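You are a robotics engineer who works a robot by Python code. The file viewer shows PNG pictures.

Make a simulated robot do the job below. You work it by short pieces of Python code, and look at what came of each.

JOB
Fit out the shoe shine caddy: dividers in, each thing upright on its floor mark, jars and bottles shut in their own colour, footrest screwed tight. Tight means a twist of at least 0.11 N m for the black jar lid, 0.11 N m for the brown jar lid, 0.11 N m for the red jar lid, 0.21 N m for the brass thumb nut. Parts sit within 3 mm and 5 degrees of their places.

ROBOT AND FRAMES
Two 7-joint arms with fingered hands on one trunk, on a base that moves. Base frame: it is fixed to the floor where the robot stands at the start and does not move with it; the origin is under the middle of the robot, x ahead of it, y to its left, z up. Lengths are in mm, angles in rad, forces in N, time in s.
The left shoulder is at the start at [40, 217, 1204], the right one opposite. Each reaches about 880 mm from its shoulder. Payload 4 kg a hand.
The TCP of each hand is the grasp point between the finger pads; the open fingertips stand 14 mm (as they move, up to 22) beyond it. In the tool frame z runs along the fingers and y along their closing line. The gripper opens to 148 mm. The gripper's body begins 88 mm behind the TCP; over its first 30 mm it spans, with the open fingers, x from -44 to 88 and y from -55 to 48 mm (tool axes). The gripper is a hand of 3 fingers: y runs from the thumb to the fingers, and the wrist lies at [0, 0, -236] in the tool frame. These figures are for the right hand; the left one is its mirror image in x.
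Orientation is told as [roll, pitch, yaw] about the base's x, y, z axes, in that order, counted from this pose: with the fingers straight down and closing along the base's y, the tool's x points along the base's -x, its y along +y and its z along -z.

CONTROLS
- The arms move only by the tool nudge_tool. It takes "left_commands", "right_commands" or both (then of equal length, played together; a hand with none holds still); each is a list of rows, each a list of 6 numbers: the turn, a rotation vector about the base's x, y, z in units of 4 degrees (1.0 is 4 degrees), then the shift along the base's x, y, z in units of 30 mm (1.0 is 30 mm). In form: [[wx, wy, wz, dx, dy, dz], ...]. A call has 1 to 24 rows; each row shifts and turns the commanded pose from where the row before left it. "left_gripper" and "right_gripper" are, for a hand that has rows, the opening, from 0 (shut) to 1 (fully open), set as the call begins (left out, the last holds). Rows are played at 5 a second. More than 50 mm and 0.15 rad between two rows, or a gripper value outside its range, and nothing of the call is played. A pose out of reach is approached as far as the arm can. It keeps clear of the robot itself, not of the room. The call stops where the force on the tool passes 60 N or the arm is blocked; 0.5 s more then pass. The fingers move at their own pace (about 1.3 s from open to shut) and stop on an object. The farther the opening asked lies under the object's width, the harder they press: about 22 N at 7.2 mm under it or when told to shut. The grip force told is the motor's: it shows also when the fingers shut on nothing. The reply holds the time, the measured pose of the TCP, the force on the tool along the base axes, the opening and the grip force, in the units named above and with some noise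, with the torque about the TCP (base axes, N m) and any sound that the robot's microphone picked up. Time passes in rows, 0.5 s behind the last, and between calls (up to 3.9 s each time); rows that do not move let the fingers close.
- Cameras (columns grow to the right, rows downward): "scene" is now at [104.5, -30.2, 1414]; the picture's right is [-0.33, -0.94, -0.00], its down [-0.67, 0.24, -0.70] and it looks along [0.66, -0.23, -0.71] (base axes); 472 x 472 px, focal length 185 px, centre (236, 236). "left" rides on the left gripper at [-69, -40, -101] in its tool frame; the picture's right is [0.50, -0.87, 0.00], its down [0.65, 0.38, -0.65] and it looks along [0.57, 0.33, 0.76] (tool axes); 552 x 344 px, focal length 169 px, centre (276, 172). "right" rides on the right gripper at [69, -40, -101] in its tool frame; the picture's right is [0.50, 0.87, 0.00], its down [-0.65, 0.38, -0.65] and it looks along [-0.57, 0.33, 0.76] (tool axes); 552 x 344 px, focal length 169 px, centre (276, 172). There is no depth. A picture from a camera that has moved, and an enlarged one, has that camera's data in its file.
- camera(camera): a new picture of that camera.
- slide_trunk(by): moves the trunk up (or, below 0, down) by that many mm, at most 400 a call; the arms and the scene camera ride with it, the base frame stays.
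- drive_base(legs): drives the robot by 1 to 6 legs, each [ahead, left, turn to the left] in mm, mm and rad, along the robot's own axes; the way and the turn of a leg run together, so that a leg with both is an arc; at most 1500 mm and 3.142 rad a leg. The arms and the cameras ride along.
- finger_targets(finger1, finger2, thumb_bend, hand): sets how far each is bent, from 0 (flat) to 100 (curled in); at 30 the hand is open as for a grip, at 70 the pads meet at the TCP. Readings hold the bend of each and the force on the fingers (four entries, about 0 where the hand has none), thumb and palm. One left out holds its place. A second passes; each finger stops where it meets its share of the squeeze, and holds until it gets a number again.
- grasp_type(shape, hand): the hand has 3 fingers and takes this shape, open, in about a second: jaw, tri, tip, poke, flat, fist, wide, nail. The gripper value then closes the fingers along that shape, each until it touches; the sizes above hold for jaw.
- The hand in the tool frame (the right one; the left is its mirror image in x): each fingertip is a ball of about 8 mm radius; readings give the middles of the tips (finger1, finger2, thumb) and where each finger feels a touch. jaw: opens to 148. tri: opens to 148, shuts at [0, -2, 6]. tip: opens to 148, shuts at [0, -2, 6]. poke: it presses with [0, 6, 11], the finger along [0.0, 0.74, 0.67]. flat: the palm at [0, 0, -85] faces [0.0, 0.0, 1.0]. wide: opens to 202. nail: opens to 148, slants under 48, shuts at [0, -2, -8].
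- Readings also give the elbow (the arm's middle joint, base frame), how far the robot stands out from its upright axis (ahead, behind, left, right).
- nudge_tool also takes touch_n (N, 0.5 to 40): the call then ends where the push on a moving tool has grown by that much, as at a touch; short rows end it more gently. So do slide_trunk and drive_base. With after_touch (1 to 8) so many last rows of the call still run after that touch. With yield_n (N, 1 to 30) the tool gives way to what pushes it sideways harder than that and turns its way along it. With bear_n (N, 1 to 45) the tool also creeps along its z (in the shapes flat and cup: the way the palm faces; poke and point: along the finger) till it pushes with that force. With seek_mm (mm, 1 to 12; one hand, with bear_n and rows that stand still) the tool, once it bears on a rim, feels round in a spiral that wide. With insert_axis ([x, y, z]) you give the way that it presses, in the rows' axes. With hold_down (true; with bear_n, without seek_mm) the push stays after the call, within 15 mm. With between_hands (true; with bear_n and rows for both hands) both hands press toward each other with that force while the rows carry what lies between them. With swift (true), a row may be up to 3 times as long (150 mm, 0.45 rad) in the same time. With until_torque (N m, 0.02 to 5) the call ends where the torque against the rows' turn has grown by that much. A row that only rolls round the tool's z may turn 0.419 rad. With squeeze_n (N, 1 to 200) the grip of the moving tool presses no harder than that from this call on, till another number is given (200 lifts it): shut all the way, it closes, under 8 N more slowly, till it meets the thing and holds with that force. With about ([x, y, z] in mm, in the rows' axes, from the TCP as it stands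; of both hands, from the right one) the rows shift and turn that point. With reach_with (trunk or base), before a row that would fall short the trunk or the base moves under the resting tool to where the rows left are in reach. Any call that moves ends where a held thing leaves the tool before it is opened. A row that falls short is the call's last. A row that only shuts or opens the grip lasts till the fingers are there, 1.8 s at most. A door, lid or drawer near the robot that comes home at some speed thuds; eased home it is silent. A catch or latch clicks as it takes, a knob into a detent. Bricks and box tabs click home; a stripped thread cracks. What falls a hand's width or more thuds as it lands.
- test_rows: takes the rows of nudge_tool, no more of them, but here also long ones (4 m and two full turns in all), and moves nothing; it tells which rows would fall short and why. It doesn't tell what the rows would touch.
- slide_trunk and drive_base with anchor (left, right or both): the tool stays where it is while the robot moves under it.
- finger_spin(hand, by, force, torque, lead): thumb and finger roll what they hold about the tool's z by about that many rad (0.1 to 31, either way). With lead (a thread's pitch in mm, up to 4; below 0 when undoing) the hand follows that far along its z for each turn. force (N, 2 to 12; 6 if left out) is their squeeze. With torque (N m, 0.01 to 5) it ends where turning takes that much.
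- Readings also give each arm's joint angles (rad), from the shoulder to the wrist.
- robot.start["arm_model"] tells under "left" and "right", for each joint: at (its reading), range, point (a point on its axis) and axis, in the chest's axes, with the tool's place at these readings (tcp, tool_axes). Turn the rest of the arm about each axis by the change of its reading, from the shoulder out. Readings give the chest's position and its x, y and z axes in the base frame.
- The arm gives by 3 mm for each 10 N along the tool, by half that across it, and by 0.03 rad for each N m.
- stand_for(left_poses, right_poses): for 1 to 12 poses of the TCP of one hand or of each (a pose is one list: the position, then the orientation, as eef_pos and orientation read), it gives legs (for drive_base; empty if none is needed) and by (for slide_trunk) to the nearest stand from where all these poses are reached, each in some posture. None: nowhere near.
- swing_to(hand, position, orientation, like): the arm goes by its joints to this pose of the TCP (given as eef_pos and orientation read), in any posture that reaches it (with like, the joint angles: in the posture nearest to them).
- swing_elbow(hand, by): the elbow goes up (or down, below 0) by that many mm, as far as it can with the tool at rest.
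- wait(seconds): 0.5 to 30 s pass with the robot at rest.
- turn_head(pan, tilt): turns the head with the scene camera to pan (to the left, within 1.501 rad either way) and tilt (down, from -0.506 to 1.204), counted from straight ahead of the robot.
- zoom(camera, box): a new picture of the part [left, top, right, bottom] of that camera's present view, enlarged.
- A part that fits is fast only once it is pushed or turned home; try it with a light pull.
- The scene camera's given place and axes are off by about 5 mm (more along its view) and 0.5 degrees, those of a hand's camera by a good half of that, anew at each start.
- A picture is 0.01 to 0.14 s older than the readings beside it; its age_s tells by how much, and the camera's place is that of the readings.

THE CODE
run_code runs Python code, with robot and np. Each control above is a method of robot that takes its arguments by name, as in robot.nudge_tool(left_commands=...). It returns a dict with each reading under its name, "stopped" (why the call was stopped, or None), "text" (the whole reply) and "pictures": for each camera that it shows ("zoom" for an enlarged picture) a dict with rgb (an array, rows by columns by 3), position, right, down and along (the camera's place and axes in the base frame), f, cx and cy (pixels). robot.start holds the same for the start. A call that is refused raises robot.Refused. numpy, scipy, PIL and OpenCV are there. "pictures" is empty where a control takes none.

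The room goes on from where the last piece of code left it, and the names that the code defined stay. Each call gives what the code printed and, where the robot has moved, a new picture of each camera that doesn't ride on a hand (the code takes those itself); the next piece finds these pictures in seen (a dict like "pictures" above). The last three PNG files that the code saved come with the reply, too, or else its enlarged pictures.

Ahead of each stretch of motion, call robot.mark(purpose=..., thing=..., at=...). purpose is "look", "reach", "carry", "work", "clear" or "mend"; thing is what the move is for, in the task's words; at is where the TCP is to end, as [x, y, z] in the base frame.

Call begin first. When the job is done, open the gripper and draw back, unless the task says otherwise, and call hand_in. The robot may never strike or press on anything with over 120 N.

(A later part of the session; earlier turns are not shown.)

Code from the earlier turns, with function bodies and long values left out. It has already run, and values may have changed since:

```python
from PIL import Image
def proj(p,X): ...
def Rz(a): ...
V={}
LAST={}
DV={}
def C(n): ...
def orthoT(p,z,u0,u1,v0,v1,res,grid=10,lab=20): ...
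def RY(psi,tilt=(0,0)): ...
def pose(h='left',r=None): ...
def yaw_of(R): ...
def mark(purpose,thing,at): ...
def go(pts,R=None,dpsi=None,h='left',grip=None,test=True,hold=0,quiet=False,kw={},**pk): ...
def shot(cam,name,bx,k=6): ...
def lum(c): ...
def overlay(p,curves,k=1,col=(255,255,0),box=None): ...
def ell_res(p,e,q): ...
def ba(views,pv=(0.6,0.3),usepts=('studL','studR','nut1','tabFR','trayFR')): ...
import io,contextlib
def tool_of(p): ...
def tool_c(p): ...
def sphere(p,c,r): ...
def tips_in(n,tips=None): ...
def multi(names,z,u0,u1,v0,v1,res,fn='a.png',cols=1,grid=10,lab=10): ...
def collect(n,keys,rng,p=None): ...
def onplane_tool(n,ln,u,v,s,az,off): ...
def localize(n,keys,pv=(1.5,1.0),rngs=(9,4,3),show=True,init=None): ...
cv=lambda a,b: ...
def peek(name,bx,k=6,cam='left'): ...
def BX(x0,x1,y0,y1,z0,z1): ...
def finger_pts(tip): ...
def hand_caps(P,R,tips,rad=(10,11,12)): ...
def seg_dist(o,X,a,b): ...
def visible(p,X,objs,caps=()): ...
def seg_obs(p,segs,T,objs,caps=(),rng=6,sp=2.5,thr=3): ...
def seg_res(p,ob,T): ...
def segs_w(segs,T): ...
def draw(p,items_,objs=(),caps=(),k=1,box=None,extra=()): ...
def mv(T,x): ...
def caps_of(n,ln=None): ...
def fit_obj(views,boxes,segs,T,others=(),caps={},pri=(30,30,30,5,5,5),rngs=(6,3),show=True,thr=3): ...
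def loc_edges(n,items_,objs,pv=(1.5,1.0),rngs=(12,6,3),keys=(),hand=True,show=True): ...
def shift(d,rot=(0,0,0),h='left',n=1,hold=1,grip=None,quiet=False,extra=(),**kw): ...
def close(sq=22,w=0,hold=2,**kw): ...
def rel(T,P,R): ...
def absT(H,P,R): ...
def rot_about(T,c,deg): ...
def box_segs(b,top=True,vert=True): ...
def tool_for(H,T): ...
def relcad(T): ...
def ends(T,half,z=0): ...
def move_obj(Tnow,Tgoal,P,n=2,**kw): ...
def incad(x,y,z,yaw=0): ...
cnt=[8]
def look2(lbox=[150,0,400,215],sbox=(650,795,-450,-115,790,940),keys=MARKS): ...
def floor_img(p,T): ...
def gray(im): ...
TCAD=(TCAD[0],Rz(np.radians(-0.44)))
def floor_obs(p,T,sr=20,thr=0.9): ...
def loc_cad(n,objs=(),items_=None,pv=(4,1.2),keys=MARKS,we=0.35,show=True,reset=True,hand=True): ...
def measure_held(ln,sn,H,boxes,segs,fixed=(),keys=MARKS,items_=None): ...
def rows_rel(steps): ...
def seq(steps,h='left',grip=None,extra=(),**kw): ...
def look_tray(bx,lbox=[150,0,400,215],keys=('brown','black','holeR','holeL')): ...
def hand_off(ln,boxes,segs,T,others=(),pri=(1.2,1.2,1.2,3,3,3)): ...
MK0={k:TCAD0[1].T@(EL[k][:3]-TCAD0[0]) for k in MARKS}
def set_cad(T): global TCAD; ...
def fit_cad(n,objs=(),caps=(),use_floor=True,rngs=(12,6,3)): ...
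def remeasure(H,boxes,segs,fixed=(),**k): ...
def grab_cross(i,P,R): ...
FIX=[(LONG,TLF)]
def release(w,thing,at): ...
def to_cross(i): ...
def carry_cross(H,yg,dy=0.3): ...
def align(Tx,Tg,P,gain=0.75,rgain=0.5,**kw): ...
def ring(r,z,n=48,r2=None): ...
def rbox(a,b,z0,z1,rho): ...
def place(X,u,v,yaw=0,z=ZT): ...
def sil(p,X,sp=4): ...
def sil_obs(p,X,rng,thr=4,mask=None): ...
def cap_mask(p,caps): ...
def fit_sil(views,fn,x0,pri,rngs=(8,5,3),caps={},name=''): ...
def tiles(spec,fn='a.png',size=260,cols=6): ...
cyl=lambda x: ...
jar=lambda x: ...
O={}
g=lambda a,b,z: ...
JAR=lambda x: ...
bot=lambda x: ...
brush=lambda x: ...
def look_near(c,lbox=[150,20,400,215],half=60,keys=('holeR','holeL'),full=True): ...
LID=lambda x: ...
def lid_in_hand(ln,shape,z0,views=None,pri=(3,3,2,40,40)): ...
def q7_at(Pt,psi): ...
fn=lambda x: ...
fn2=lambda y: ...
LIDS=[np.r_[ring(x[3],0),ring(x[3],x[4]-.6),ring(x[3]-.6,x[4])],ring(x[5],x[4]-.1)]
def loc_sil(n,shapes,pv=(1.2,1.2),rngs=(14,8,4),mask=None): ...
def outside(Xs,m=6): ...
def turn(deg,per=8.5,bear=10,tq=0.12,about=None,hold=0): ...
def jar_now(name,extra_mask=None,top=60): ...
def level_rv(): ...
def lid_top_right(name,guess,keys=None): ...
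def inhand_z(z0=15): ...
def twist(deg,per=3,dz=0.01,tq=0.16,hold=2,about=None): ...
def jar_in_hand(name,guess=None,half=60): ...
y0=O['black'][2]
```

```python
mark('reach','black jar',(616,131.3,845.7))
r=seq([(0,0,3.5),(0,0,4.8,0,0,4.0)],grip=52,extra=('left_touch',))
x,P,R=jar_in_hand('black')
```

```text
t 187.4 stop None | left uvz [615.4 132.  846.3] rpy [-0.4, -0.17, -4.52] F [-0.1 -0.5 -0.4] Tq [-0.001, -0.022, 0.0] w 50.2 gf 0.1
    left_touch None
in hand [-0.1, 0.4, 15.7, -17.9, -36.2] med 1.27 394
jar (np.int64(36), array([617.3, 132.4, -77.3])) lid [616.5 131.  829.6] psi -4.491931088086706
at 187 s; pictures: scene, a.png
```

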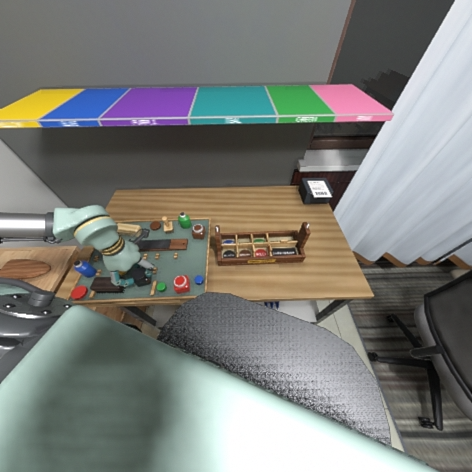

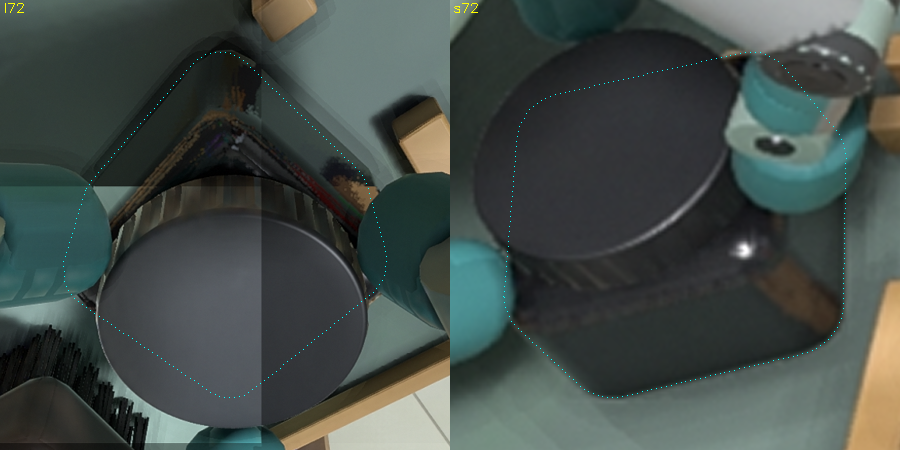

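```python
r=shift((1.1,-0.4,-0.5),hold=2,grip=0,squeeze_n=22,extra=('left_touch','left_finger forces'))
CELL={'BLACK':(-24.25,117.7),'BROWN':(-24.25,56.6),'RED':(-24.25,-4.5),'BLUE':(30.75,117.7),'DAUB':(30.75,56.6),'GREEN':(30.75,-4.5),'DARK':(-24.25,-91.6),'PALE':(30.75,-91.6)}
print({k:MK0[k] for k in MK0})
tg=incad(*CELL['BLACK'],0)[0];mark('carry','black jar',tg+[0,0,58])
r=go([pose()[0]+[0,0,68],(625,-165,915),(tg[0],tg[1]-0.5,912),(tg[0],tg[1],902)],RY(-16.5),rad=30,step=32,rot_span=(0.15,0.7),hold=1)
print(r['left_touch'],r.get('left_mean force'))
def jar_at_cad(yaw0,Hz=16):
    ln,sn=look2();cp=caps_of(ln);P,R=tool_c(C(ln))
    body=lambda y,P=P:[place(rbox(47.2,47.2,0,42,7.8),y[0],y[1],y[2],y[3])]
    blk=([BX(-24,24,-24,24,0,54)],(P-[0,0,42.3+Hz],Rz(np.radians(yaw0))))
    loc_cad(ln,[blk]+FIX,pv=(1.2,1.2));cp=caps_of(ln);x,P,R=lid_in_hand(ln,LIDS,Hz,[],pri=(3,3,3,20,20));lc=P+R@x[:3]
    y=fit_sil([sn,ln],body,[lc[0],lc[1],yaw0,lc[2]-42.3],[1.5,1.5,10,.7],rngs=(10,6,3),caps={sn:cp,ln:cp},name='body')
    print('lid in caddy',TCAD[1].T@(lc-TCAD[0]),'body',TCAD[1].T@(y[[0,1,3]]-TCAD[0]),'yaw',round(y[2],1),'psi',round(yaw_of(R),1))
    a=overlay(C(ln),[],0.4);b=overlay(C(sn),[],a.shape[0]/V[sn]['rgb'].shape[0]);h=min(len(a),len(b));Image.fromarray(np.hstack([a[:h],b[:h]])).save('b.png')
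    tiles([(ln,body(y)),(sn,body(y))],size=330,cols=2);return lc,y,P,R
lc,y,P,R=jar_at_cad(0)
```

```text
t 188.7 stop None | left uvz [619.4 131.2 845.1] rpy [-0.52, -0.11, -4.4] F [-0.1  0.2 -1. ] Tq [0.038, 0.038, -0.01] w 41.2 gf 22.2
    left_touch [[-19.3, 11.8, 4.8], [19.9, 12.6, 6.1], [0.3, -20.6, 5.1]]
    left_finger forces [18.1, 19.3, 0.0, 0.0, 18.3, 0.0]
{'BLUE': array([ 30.9, 117.6,   0.1]), 'GREEN': array([30.8, -4.6,  0.1]), 'RED': array([-24.3,  -4.6,   0.1]), 'BROWN': array([-24.3,  56.5,   0.1]), 'BLACK': array([-24.2, 117.6,   0.1])}
t 193.1 stop None | left uvz [ 700.5 -165.7  900.6] rpy [0.06, 0.0, -16.26] F [-0.4 -0.5 -0.4] Tq [0.013, -0.005, -0.02] w 41.2 gf 21.4
[[-18.7, 11.9, 4.9], [20.4, 11.6, 5.0], [-0.1, -21.2, 4.7]] None
s73 {'GREEN': 27, 'RED': 29, 'BROWN': 26} rms 0.19 [-0.  -0.  -0.1  0.  -0.   0.1]
l73 [(176, 0.15), (302, 1.59), (48, 0.2)] [11.1 -2.5 -2.4  1.4  1.7  0. ] sd [1.5 0.7 0.5 0.2 0.3 0.2]
in hand [1.1, 1.6, 16.2, -1.4, 23.6] med 0.47 294
body [699.9, -164.3, 3.5, 843.0] med 0.42 178
lid in caddy [-27.4 120.   87.9] body [-26.  119.3  46.6] yaw 3.5 psi -16.3
at 193 s; pictures: scene, b.png, a.png
```

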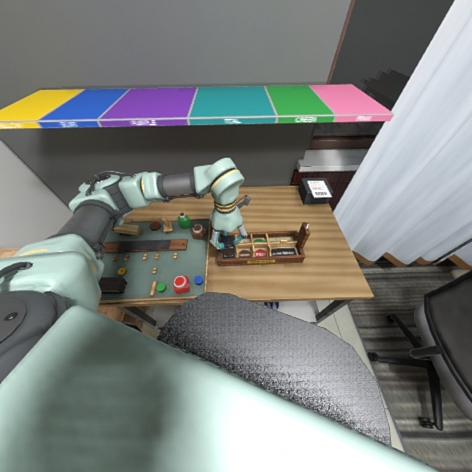

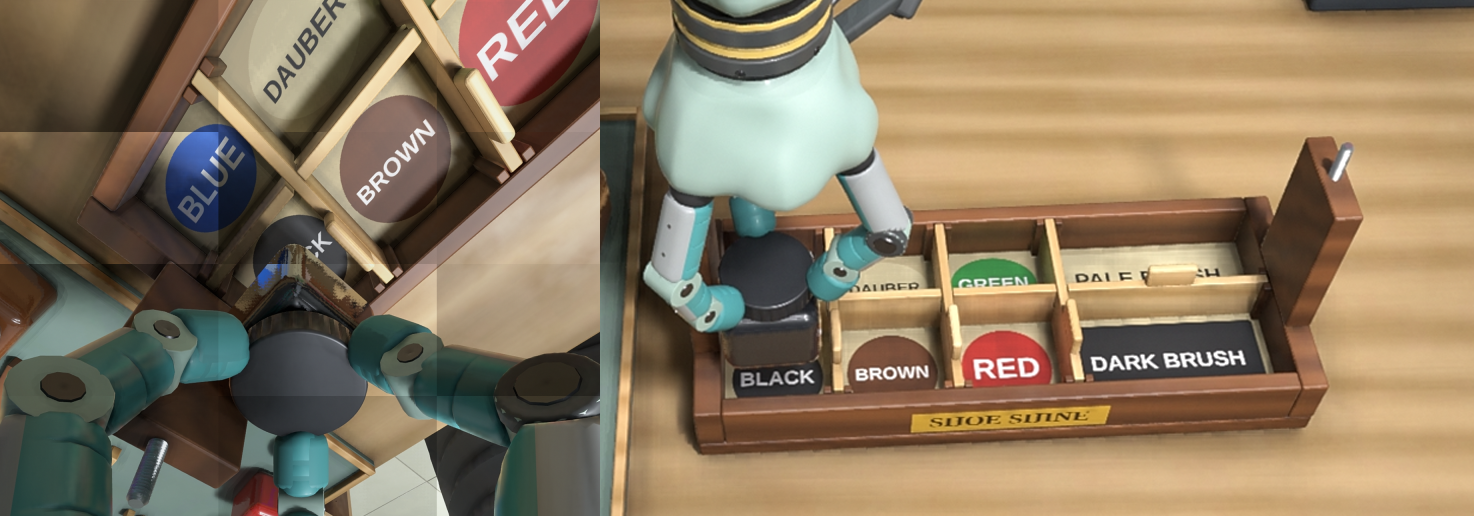

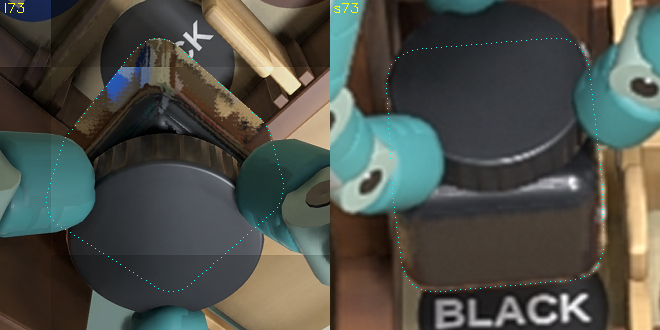

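```python
r=seq([(2.2,-2.0,-1,0,0,-2.0),(0,0,-8),(0,0,-10),(0,0,-10),(0,0,-11)],touch_n=3,extra=('left_touch','left_finger forces'))
lc,y,P,R=jar_at_cad(1)
```

```text
t 195.4 stop None | left uvz [ 701.3 -170.1  861.8] rpy [0.11, 0.0, -18.32] F [ 0.   0.  -0.8] Tq [0.005, 0.013, 0.01] w 41.2 gf 22.0
    left_touch [[-19.2, 11.7, 5.3], [19.9, 12.8, 4.8], [0.1, -21.6, 4.5]]
    left_finger forces [19.2, 19.6, 0.0, 0.1, 17.5, 0.0]
s74 {'GREEN': 27, 'RED': 29, 'BROWN': 26} rms 0.19 [-0.  -0.  -0.   0.   0.   0.1]
l74 [(166, 0.13), (182, 1.38), (26, 0.29)] [ 3.7 -1.1  0.1  0.5 -0.4 -0.6] sd [1.6 0.6 0.4 0.1 0.2 0.1]
in hand [1.3, 1.6, 16.5, 1.1, 21.4] med 0.34 296
body [703.8, -168.5, 1.2, 808.0] med 0.65 176
lid in caddy [-24.5 117.   48.2] body [-22.1 115.   11.6] yaw 1.2 psi -18.4
at 195 s; pictures: scene, b.png, a.png
```

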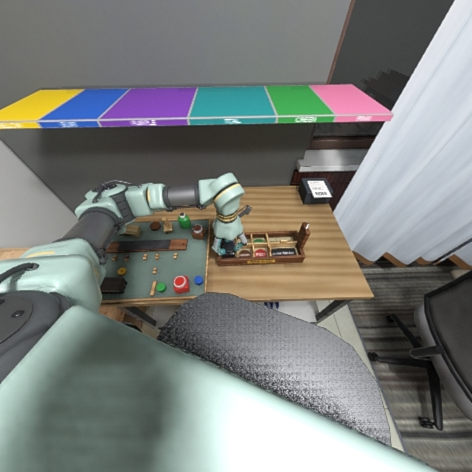

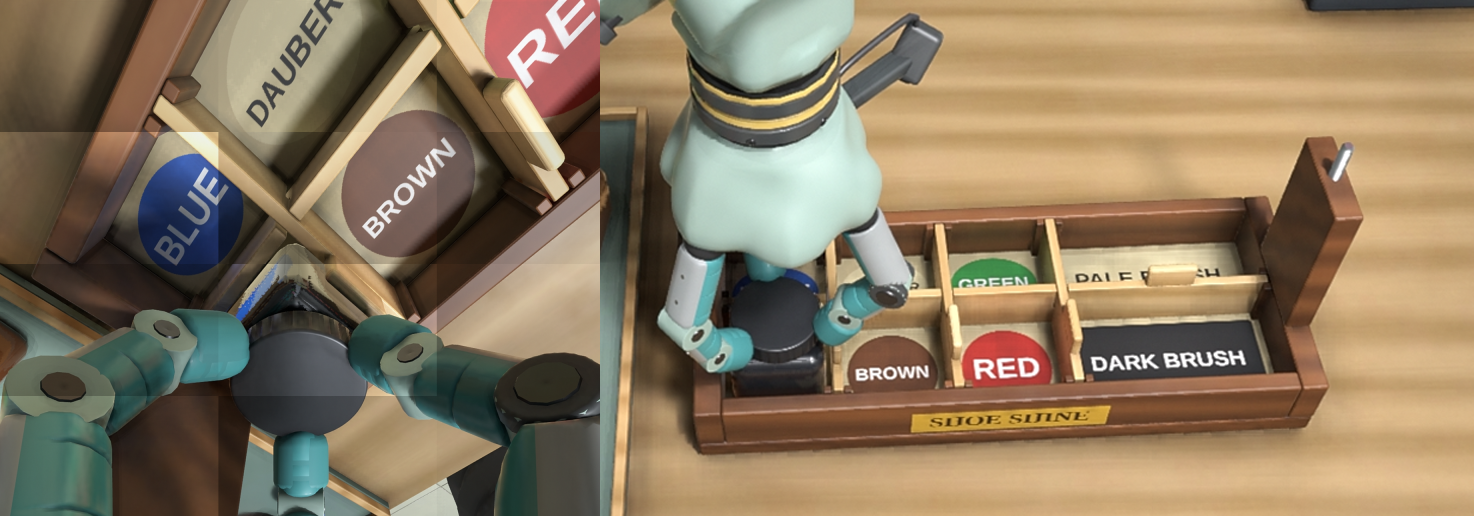

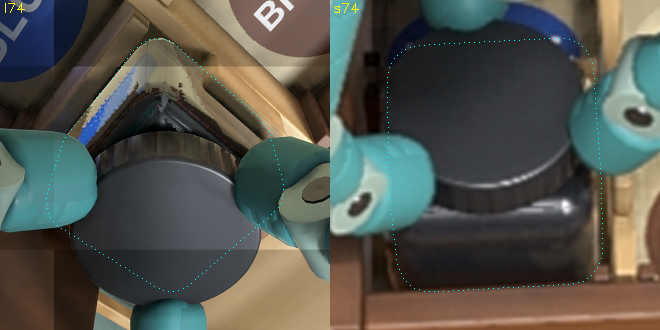

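```python
mark('work','black jar lid',P)
r=twist(-21,per=1.5,dz=0,tq=0.17,hold=0,about=np.r_[(lc-P)[:2],0])
lc,y,P,R=jar_at_cad(-15)
```

```text
t 198.6 stop None | left uvz [ 700.7 -169.9  861.5] rpy [0.06, 0.06, -39.52] F [-0.5  0.1 -2. ] Tq [-0.025, 0.033, 0.0] w 41.0 gf 22.3
   turned -21.2 q7 -1.285 ff [19.1, 20.9, 0.0, 0.0, 16.9, 0.1] None [[-19.2, 12.0, 4.3], [19.9, 12.1, 4.0], [-0.5, -20.9, 4.5]]
s75 {'GREEN': 27, 'RED': 29, 'BROWN': 21} rms 0.2 [-0.1 -0.  -0.1 -0.   0.   0.1]
l75 [(148, 0.12), (224, 1.13), (30, 0.28)] [ 0.  -0.  -2.2 -0.4 -0.7  0.3] sd [0.9 0.8 0.6 0.2 0.1 0.1]
in hand [0.2, 1.0, 15.4, 19.7, -3.4] med 0.38 231
body [702.0, -166.3, -17.5, 801.2] med 1.46 111
lid in caddy [-23.8 116.   48.6] body [-24.  117.3   4.7] yaw -17.5 psi -39.4
at 199 s; pictures: scene, b.png, a.png
```

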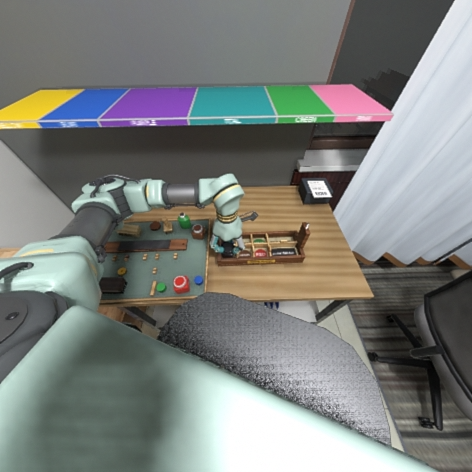

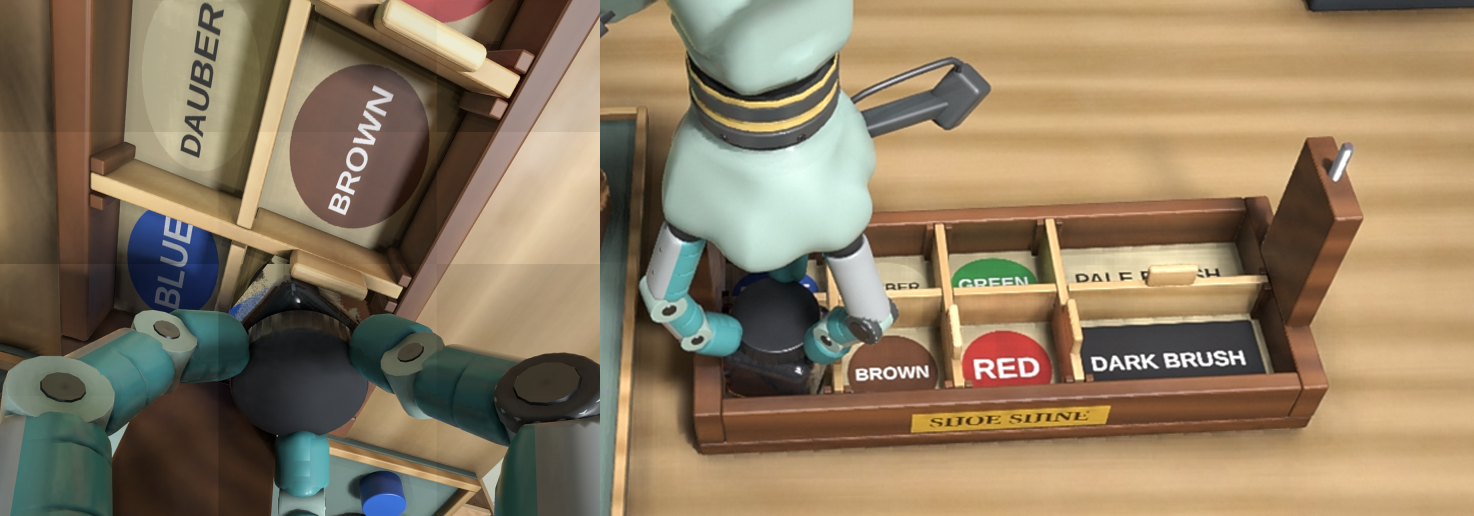

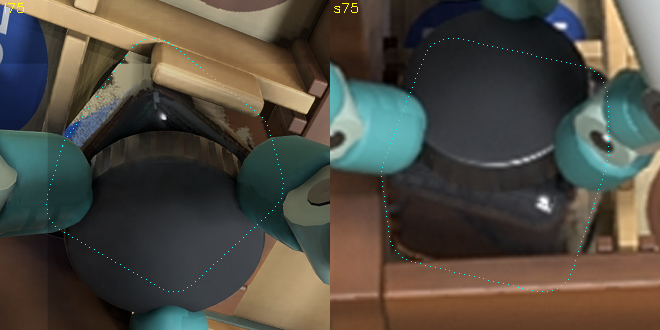

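```python
r=seq([(0,0.4,-3),(0,0,-2),(0,0,-1.5),(0,0,-1.5)],touch_n=2.5,extra=('left_touch',))
zf=pose()[0][2]
r=shift((0,0,1),hold=0,grip=50)
r=seq([(0,0.4,2.5,0,0,4),(0,0,0,0,0,9),(0,0,0,0,0,8),(0,0,-1.8)],extra=('left_touch',))
lc,y,P,R=jar_at_cad(-19)
```

```text
t 200.3 stop stopped in row 4 (left hand): the force on the tool changed by as much as was asked; the commanded pose now lies on the row's line, as far along as the tool got | left uvz [ 701.6 -167.9  854.2] rpy [0.06, 0.06, -39.52] F [-0.5 -1.  -0.8] Tq [-0.017, 0.014, -0.01] w 40.9 gf 22.4
    left_touch [[-19.4, 12.2, 5.1], [20.4, 11.9, 5.3], [0.3, -20.9, 4.9]]
t 201.1 stop None | left uvz [ 701.8 -167.8  854.7] rpy [0.06, 0.06, -39.52] F [ 0.5 -0.4 -0.7] Tq [0.009, 0.004, 0.02] w 47.3 gf 0.2
t 202.4 stop None | left uvz [ 702.  -166.7  856.6] rpy [0.29, -0.23, -18.38] F [0.4 0.1 0.3] Tq [0.009, 0.004, -0.01] w 51.4 gf 0.0
    left_touch None
s76 {'GREEN': 27, 'RED': 27, 'BROWN': 22} rms 0.3 [-0.  -0.   0.4 -0.  -0.   0.1]
l76 [(156, 0.16), (161, 1.29), (37, 0.26)] [ 0.8 -0.8  3.6  0.7 -0.4 -0.5] sd [1.4 0.6 0.4 0.1 0.2 0.1]
in hand [-0.6, 1.1, 18.1, -4.0, 11.2] med 0.55 427
body [703.1, -167.2, -18.5, 797.3] med 1.49 137
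lid in caddy [-23.4 116.7  41.6] body [-22.8 116.4   0.8] yaw -18.5 psi -18.6
at 202 s; pictures: scene, b.png, a.png
```

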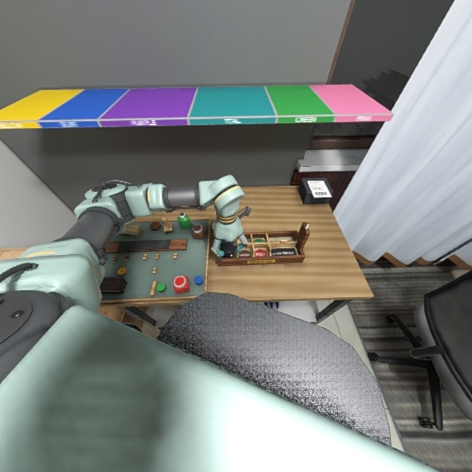

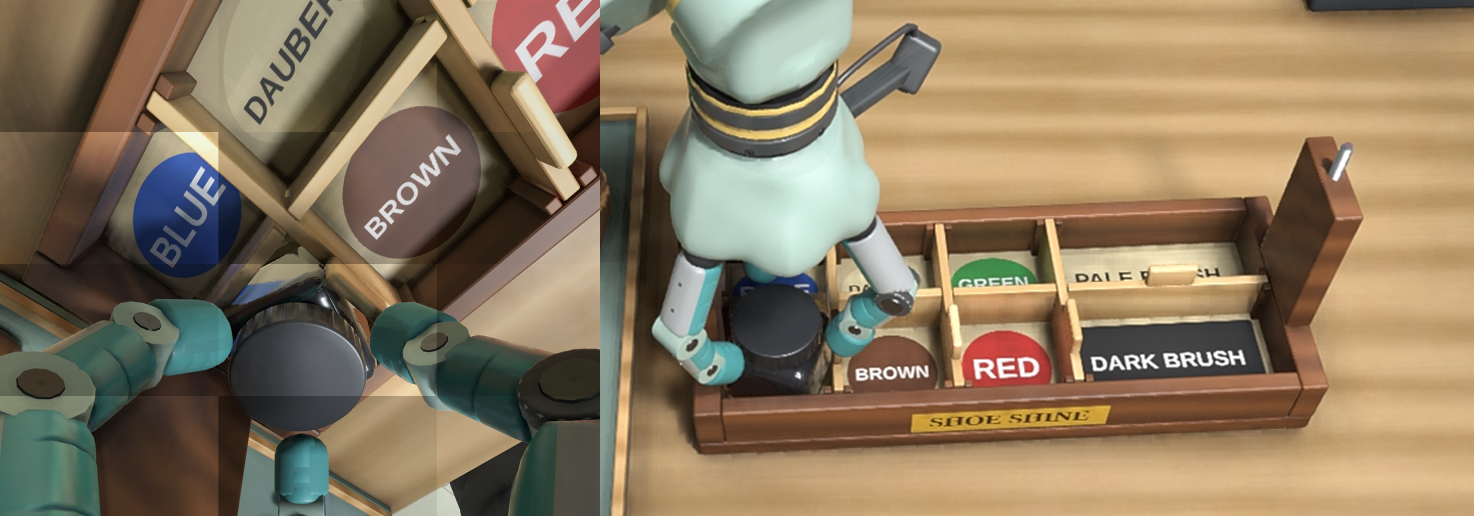

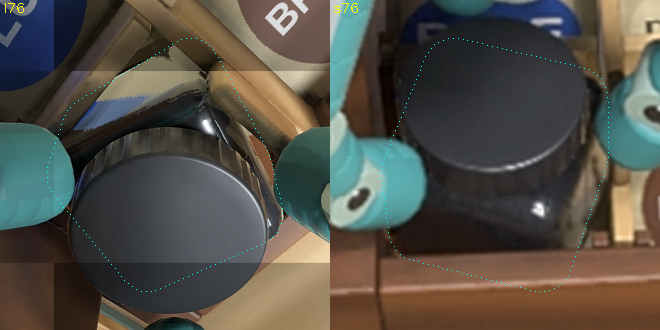

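```python
r=shift((0.6,0.3,-1.6),hold=0)
r=close(22,hold=1);print(r['left_touch'])
r=twist(-21,per=1.5,dz=0,tq=0.17,hold=0)
lc,y,P,R=jar_at_cad(-26)
```

```text
t 202.9 stop None | left uvz [ 702.4 -166.9  853. ] rpy [0.29, -0.11, -18.5] F [ 0.  -0.3  0. ] Tq [0.016, 0.039, 0.02] w 51.4 gf 0.2
t 204.6 stop None | left uvz [ 702.5 -166.6  852.8] rpy [0.29, -0.11, -18.5] F [ 0.3  1.  -0.7] Tq [0.009, 0.004, 0.02] w 42.2 gf 15.1
    left_fingertips [[-23.6, 13.1, 5.5], [23.4, 13.3, 5.6], [0.2, -27.1, 5.0]]
    left_finger forces [11.0, 11.3, 0.1, 0.1, 9.6, 0.0]
    left_bend [60.0, 60.0, 59.0]
[[-20.2, 10.4, 5.1], [19.5, 11.2, 6.2], [-0.1, -22.4, 4.8]]
t 207.5 stop stopped in row 11 (left hand): the torque grew by the amount asked; the commanded pose is now the measured one | left uvz [ 701.7 -165.3  854. ] rpy [0.17, -0.23, -33.16] F [ 0.2 -0.  -0.1] Tq [0.032, 0.003, 0.25] w 41.9 gf 21.8
   turned -14.7 q7 -1.173 ff [18.2, 21.0, 0.1, 0.1, 18.6, 0.0] None [[-18.9, 12.0, 5.9], [20.9, 11.0, 5.2], [1.3, -22.0, 5.1]]
s77 {'GREEN': 27, 'RED': 30} rms 0.22 [-0. -0.  0. -0. -0. -0.]
l77 [(152, 0.13), (223, 1.42), (27, 0.22)] [ 0.3 -4.3  2.1  1.4 -0.6 -0.4] sd [1.  0.8 0.6 0.2 0.1 0.1]
in hand [0.8, 0.5, 15.2, -5.1, 21.0] med 0.34 222
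body [701.6, -164.9, -24.9, 796.3] med 1.74 107
lid in caddy [-23.9 117.3  42.2] body [-24.3 118.6  -0.1] yaw -24.9 psi -33.3
at 208 s; pictures: scene, b.png, a.png
```

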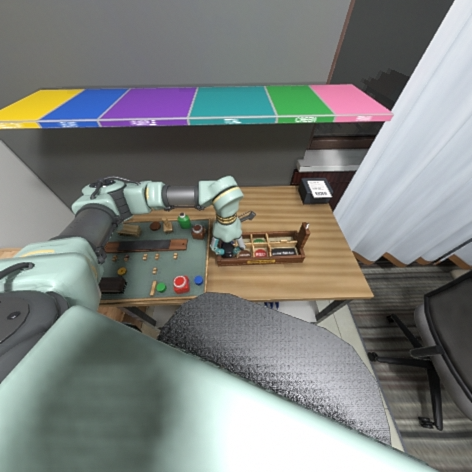

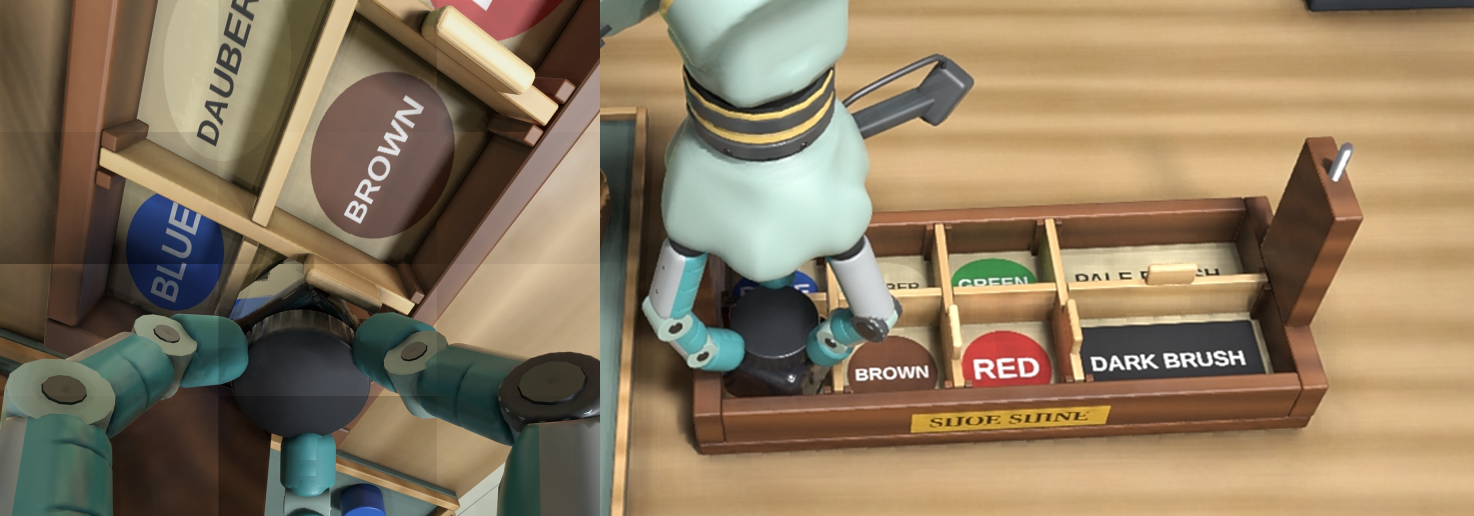

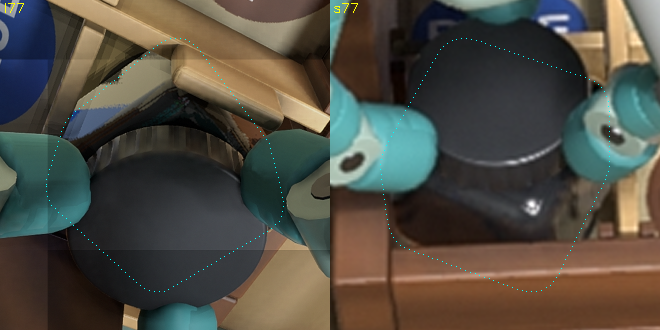

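```python
r=seq([(0,0,0,0,0,2)]*2)
r=twist(14,per=2,dz=0,tq=0.14,hold=0)
def jar_yaw_scene(center,yaws,sn=None):
    if sn is None:
        cnt[0]+=1;sn='s%d'%cnt[0];shot('scene',sn,(center[0]-50,center[0]+50,center[1]-50,center[1]+50,796,870));DV[sn]=np.array([0,-.1,0,0,0,.1])
    Image.fromarray(orthoT(C(sn),796.4+39,center[0]-45,center[0]+45,center[1]-45,center[1]+45,0.2,10,10)).save('a.png')
lc,y,P,R=jar_at_cad(-12)
ln='l%d'%cnt[0];multi([ln,'s%d'%cnt[0]],796.4+38,660,745,-210,-125,0.17,'a.png',2)
```

```text
t 208.4 stop None | left uvz [ 701.6 -165.   853.9] rpy [0.29, -0.17, -29.33] F [ 0.7  0.4 -0.4] Tq [0.043, -0.025, 0.14] w 41.9 gf 22.6
t 210.3 stop None | left uvz [ 701.6 -165.4  854.3] rpy [0.11, -0.17, -15.23] F [0.2 0.1 0.2] Tq [-0.005, -0.013, 0.01] w 41.9 gf 22.2
   turned 14.1 q7 -0.899 ff [20.5, 21.5, 0.0, 0.0, 19.0, 0.0] None [[-19.8, 10.9, 5.5], [20.0, 10.7, 6.2], [0.2, -21.5, 4.1]]
s78 {'GREEN': 27, 'RED': 29, 'BROWN': 26} rms 0.18 [-0.  -0.1 -0.1 -0.   0.   0. ]
l78 [(156, 0.16), (169, 1.49), (44, 0.31)] [ 1.1 -3.   4.5  0.9  0.7  1.8] sd [1.6 0.6 0.5 0.1 0.2 0.1]
in hand [0.5, 0.5, 15.8, -13.7, 6.8] med 0.37 291
body [702.5, -165.9, -14.6, 796.8] med 1.19 108
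lid in caddy [-23.7 117.   41.8] body [-23.4 117.6   0.4] yaw -14.6 psi -15.5
at 210 s; pictures: scene, b.png, a.png
```

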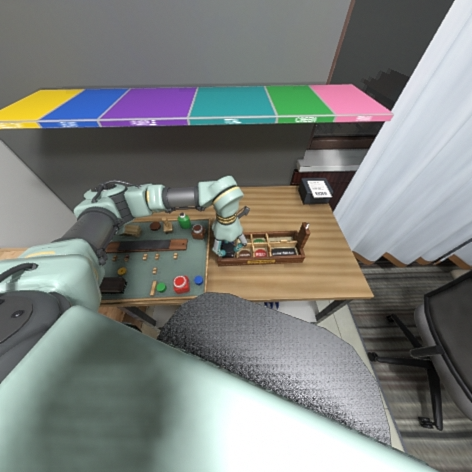

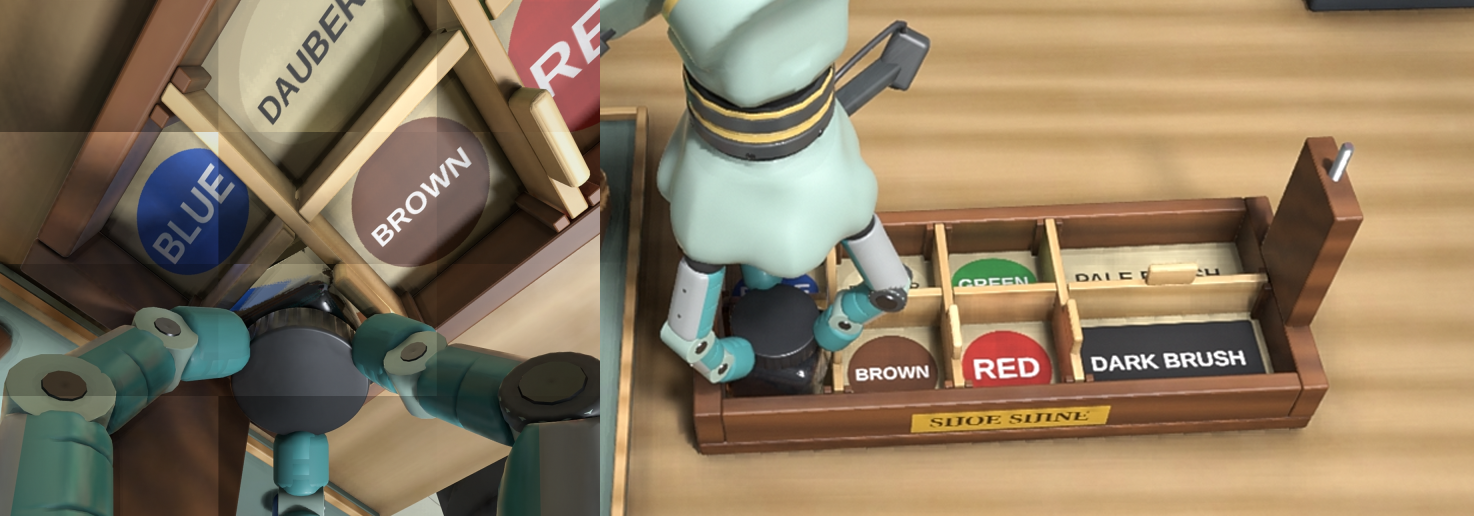

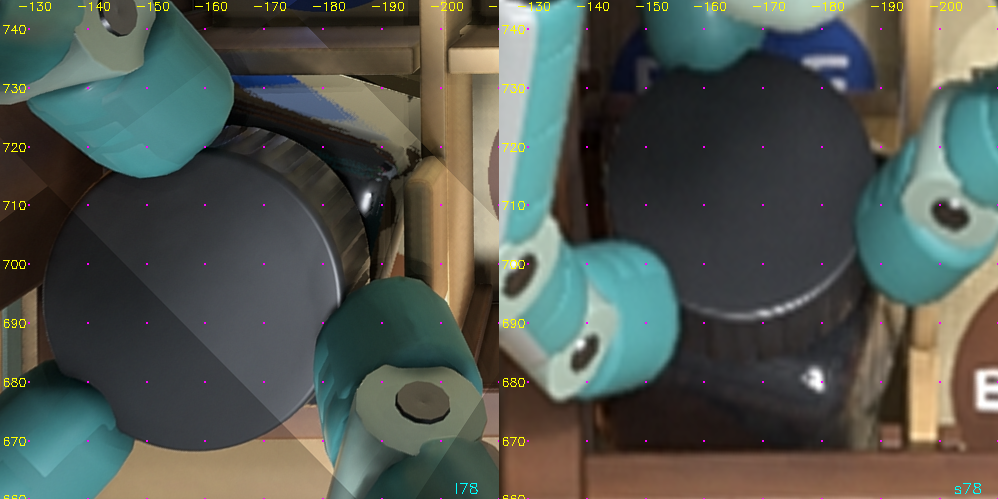

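```python
r=seq([(0,0,2.5),(0,-0.4,0,0,0,-9.5),(0,0,0,0,0,-9.5),(0,0,-1.6)],grip=49,extra=('left_touch',))
r=close(22,hold=1)
r=seq([(0,0.1,0,0,0,4.6)]*4,extra=('left_touch',))
lc,y,P,R=jar_at_cad(0)
ln='l%d'%cnt[0];multi([ln,'s%d'%cnt[0]],796.4+38,660,745,-210,-125,0.17,'a.png',2)
```

```text
t 211.7 stop None | left uvz [ 702.  -167.5  855.8] rpy [0.11, -0.06, -34.2] F [0.1 0.8 0.7] Tq [-0.045, 0.003, 0.05] w 47.6 gf 0.0
    left_touch None
t 213.1 stop None | left uvz [ 702.2 -168.2  859. ] rpy [0.17, -0.29, -34.02] F [-0.1  2.1  9. ] Tq [-0.133, -0.046, -0.06] w 37.3 gf 22.0
    left_fingertips [[-19.4, 10.8, 3.7], [19.3, 10.1, 2.6], [-0.2, -19.9, 2.8]]
    left_finger forces [33.6, 32.8, 0.0, 0.0, 21.3, 0.0]
    left_bend [63.0, 63.0, 61.0]
t 215.0 stop stopped in row 4 (left hand): the held thing left the tool; the commanded pose is now the measured one | left uvz [ 701.7 -171.9  859.2] rpy [-0.17, -0.69, -16.26] F [ 0.1 -5.8  1.2] Tq [-0.095, -0.008, 0.02] w 75.9 gf 22.6
    left_touch [None, None, [1.6, -11.0, 5.9]]
s79 {'GREEN': 27, 'RED': 27, 'BROWN': 26} rms 0.11 [-0.  0. -0. -0.  0.  0.]
l79 [(182, 0.25), (253, 1.79), (50, 0.23)] [10.4 -2.3 -1.3  0.7  1.   0.6] sd [1.1 0.6 0.4 0.1 0.2 0.1]
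in hand [-4.2, -4.5, 10.2, -239.6, 41.8] med 1.19 146
body [704.7, -178.8, 0.4, 806.3] med 0.39 190
lid in caddy [-22.7 105.9  51.6] body [-21.4 104.7   9.8] yaw 0.4 psi -16.2
at 225 s; pictures: scene, b.png, a.png
```

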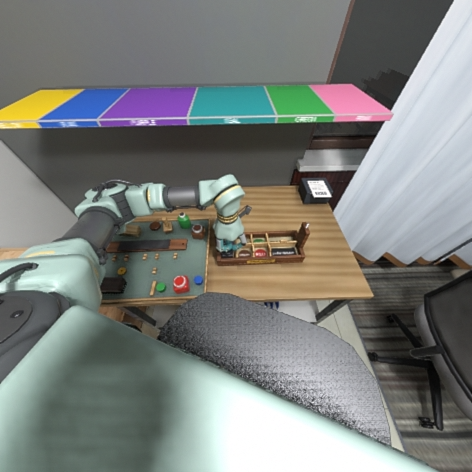

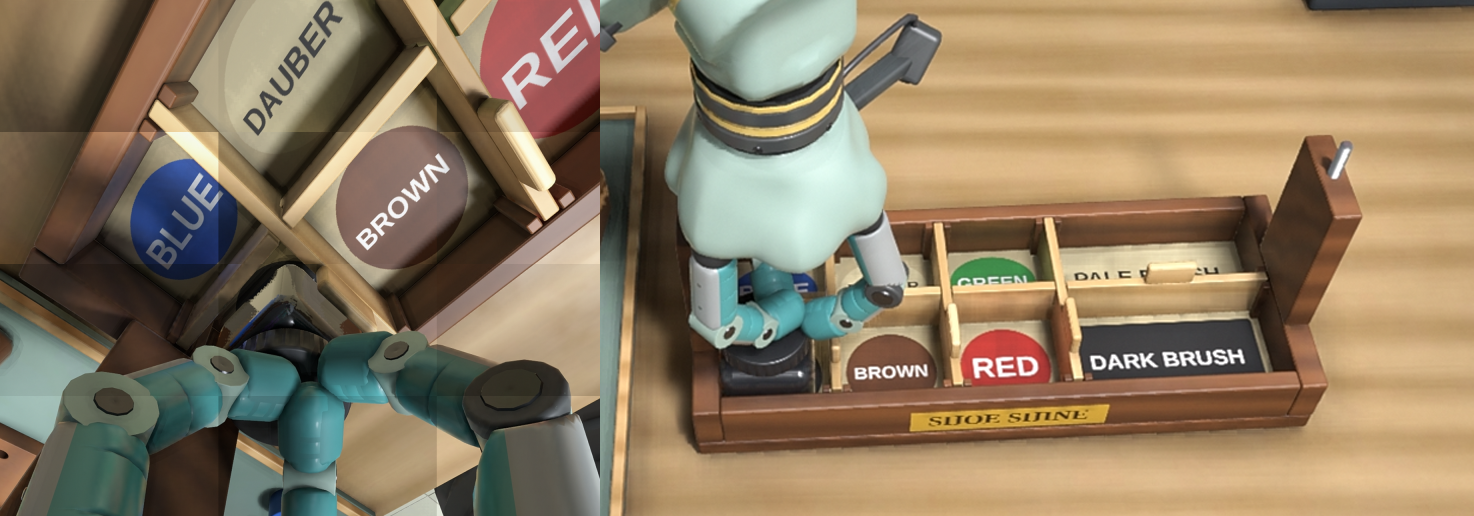

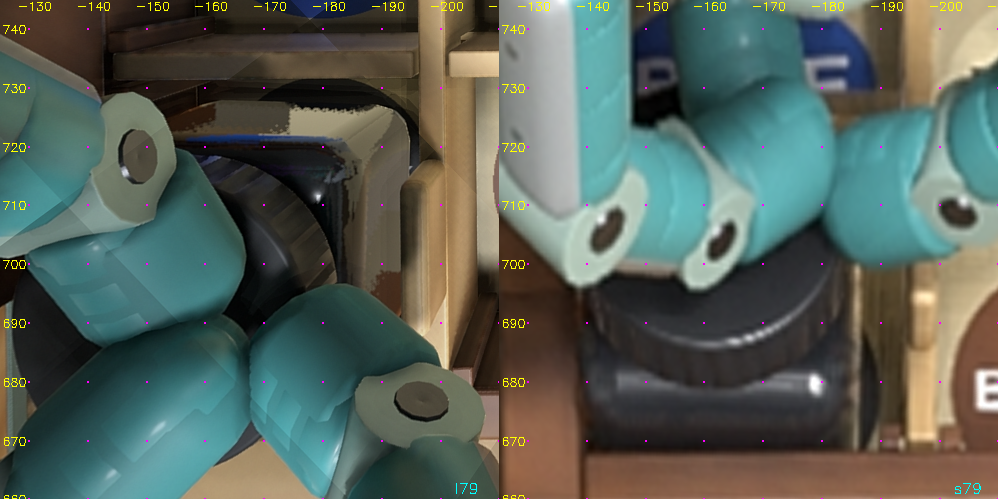

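```python
print(LAST['left_fingertips'],LAST['left_finger forces'],LAST['left_bend'])
mark('mend','black jar',(701.7,-168,866))
r=seq([(0,1,4),(0,1.5,4)],extra=('left_touch',))
r=shift((0,0,0),hold=0,grip=50,extra=('left_touch','left_fingertips'))
ln,sn=look2();cp=caps_of(ln);fit_cad(sn,FIX,cp)
P,R=tool_c(C(ln));loc_cad(ln,[([BX(-24,24,-24,24,0,54)],incad(-24,117,0))]+FIX,pv=(1.2,1.2));cp=caps_of(ln);P,R=tool_c(C(ln))
y=fit_sil([sn,ln],lambda y:[X+y for X in LIDS],[699,-163,838.6],[5,5,2],rngs=(25,12,6,3),caps={sn:cp,ln:cp},name='lid');print('in caddy',TCAD[1].T@(y-TCAD[0]),'tool',P)
tiles([(n,[X+y for X in LIDS]) for n in(ln,sn)],size=330,cols=2,fn='b.png');multi([ln,sn],796.4+38,660,745,-210,-125,0.17,'a.png',2)
```

```text
[[-6.0, 5.9, -0.7], [2.7, -2.8, -7.4], [0.1, -14.4, 0.5]] [0.0, 0.0, 0.0, 0.0, 10.2, 0.1] [72.0, 77.0, 64.0]
t 226.0 stop None | left uvz [ 700.9 -169.8  864.8] rpy [-0.29, -0.57, -16.38] F [-1.2 -6.2 -1.3] Tq [-0.026, 0.011, 0.06] w 76.3 gf 21.4
    left_touch [None, None, [2.0, -11.7, 6.1]]
t 228.2 stop None | left uvz [ 700.8 -170.1  864.5] rpy [-0.29, -0.52, -16.38] F [-0.2 -0.2 -0.1] Tq [0.005, 0.013, -0.01] w 48.7 gf 0.0
    left_touch None
    left_fingertips [[-28.1, 16.1, 5.8], [28.0, 16.6, 6.0], [0.2, -34.0, 5.9]]
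s80 {'GREEN': 27, 'RED': 28, 'BROWN': 21} rms 0.14 [-0.  -0.1 -0.1 -0.   0.   0. ]
caddy [ 727.1 -283.3  796.4] 0.59 142 0.27
l80 [(168, 0.19), (185, 1.23), (51, 0.23)] [ 1.3  0.9  0.1  1.5 -1.1  0.7] sd [1.5 0.5 0.4 0.1 0.2 0.1]
lid [700.4, -169.0, 843.8] med 1.52 287
in caddy [-25.5 114.6  47.3] tool [ 700.2 -170.6  864.8]
at 228 s; pictures: scene, b.png, a.png
```

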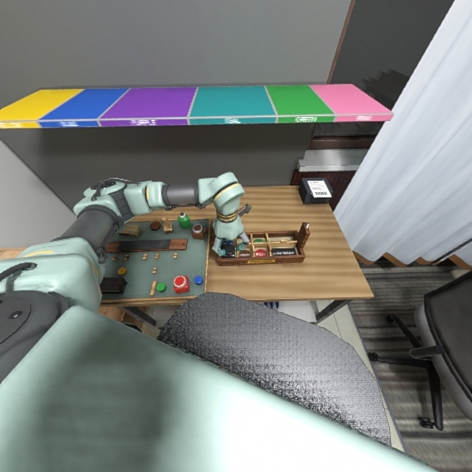

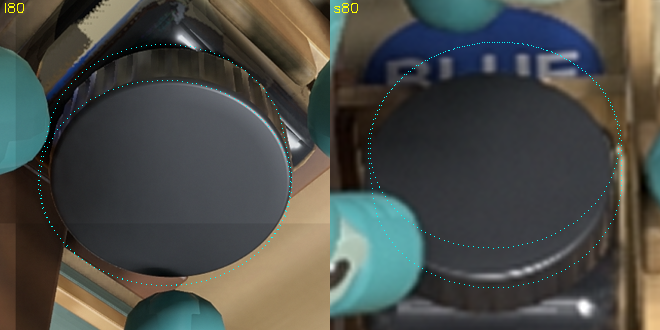

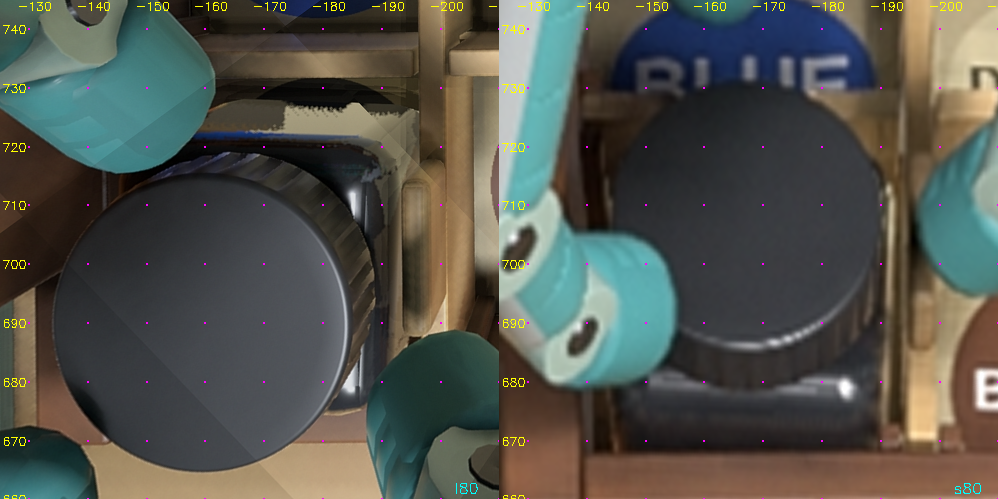

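```python
y=fit_sil([sn,ln],lambda y:[X+y for X in LIDS],[698.5,-166.6,838.6],[3,3,.3],rngs=(8,5,3),caps={sn:cp,ln:cp},name='lid');print('in caddy',TCAD[1].T@(y-TCAD[0]),'tool',P)
tg=y+[0,-0.5,14.8];r=shift(tg-P,(0,0,-3),n=2,hold=0,touch_n=3,extra=('left_touch',))
x=inhand_z(15)
```

```text
lid [697.4, -167.2, 837.7] med 0.75 517
in caddy [-28.5 116.4  41.3] tool [ 700.2 -170.6  864.8]
t 229.3 stop None | left uvz [ 697.5 -163.5  853.2] rpy [-0.11, -0.34, -19.18] F [-0.8 -1.3 -0.4] Tq [-0.004, 0.009, 0.01] w 49.0 gf 0.0
    left_touch None
in hand [0.8, -2.8, 16.2, 7.0, 3.9] med 0.48 318
at 229 s; pictures: scene, a.png
```

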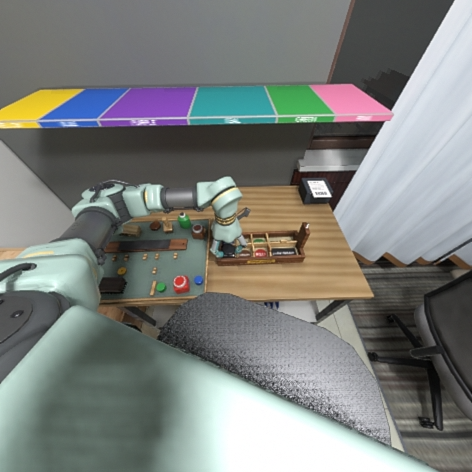

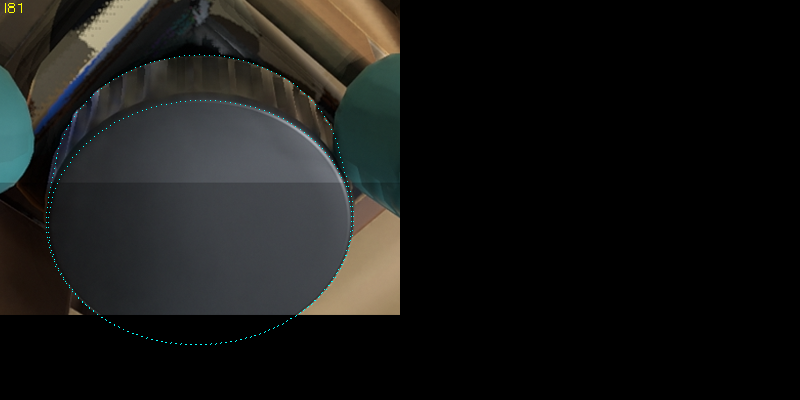

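```python
r=shift((0,-0.8,-1.0),hold=0)
r=close(10,hold=1);print(r['left_touch'])
assert r['left_gripper_width']>39.5
lc,y,P,R=jar_at_cad(0)
```

```text
t 229.7 stop None | left uvz [ 698.7 -164.9  852.3] rpy [-0.11, -0.34, -19.18] F [-0.7 -0.3  0.8] Tq [0.033, 0.025, -0.01] w 49.0 gf 0.1
t 231.0 stop None | left uvz [ 697.8 -166.9  852.9] rpy [-0.17, -0.34, -19.24] F [-0.6 -2.7 -0.2] Tq [-0.059, 0.062, 0.01] w 41.4 gf 10.3
    left_fingertips [[-24.1, 13.0, 5.0], [22.8, 12.9, 4.9], [0.0, -29.9, 6.1]]
    left_finger forces [8.3, 7.9, 0.0, 0.1, 11.0, 0.0]
    left_bend [60.0, 60.0, 59.0]
[[-18.9, 9.6, 4.7], [18.0, 9.7, 5.0], [-1.4, -25.9, 8.4]]
s82 {'GREEN': 27, 'RED': 27, 'BROWN': 18} rms 0.35 [-0.   0.   0.1 -0.  -0.  -0. ]
l82 [(142, 0.15), (171, 1.59), (29, 0.25)] [ 2.5 -0.2 -0.8  0.2 -0.7  0.2] sd [1.9 0.6 0.4 0.1 0.3 0.1]
in hand [0.1, -1.5, 14.2, 29.8, -0.5] med 0.32 333
body [698.4, -170.6, -1.4, 801.2] med 0.84 149
lid in caddy [-28.4 115.4  42.1] body [-27.6 113.    4.8] yaw -1.4 psi -19.2
at 231 s; pictures: scene, b.png, a.png
```

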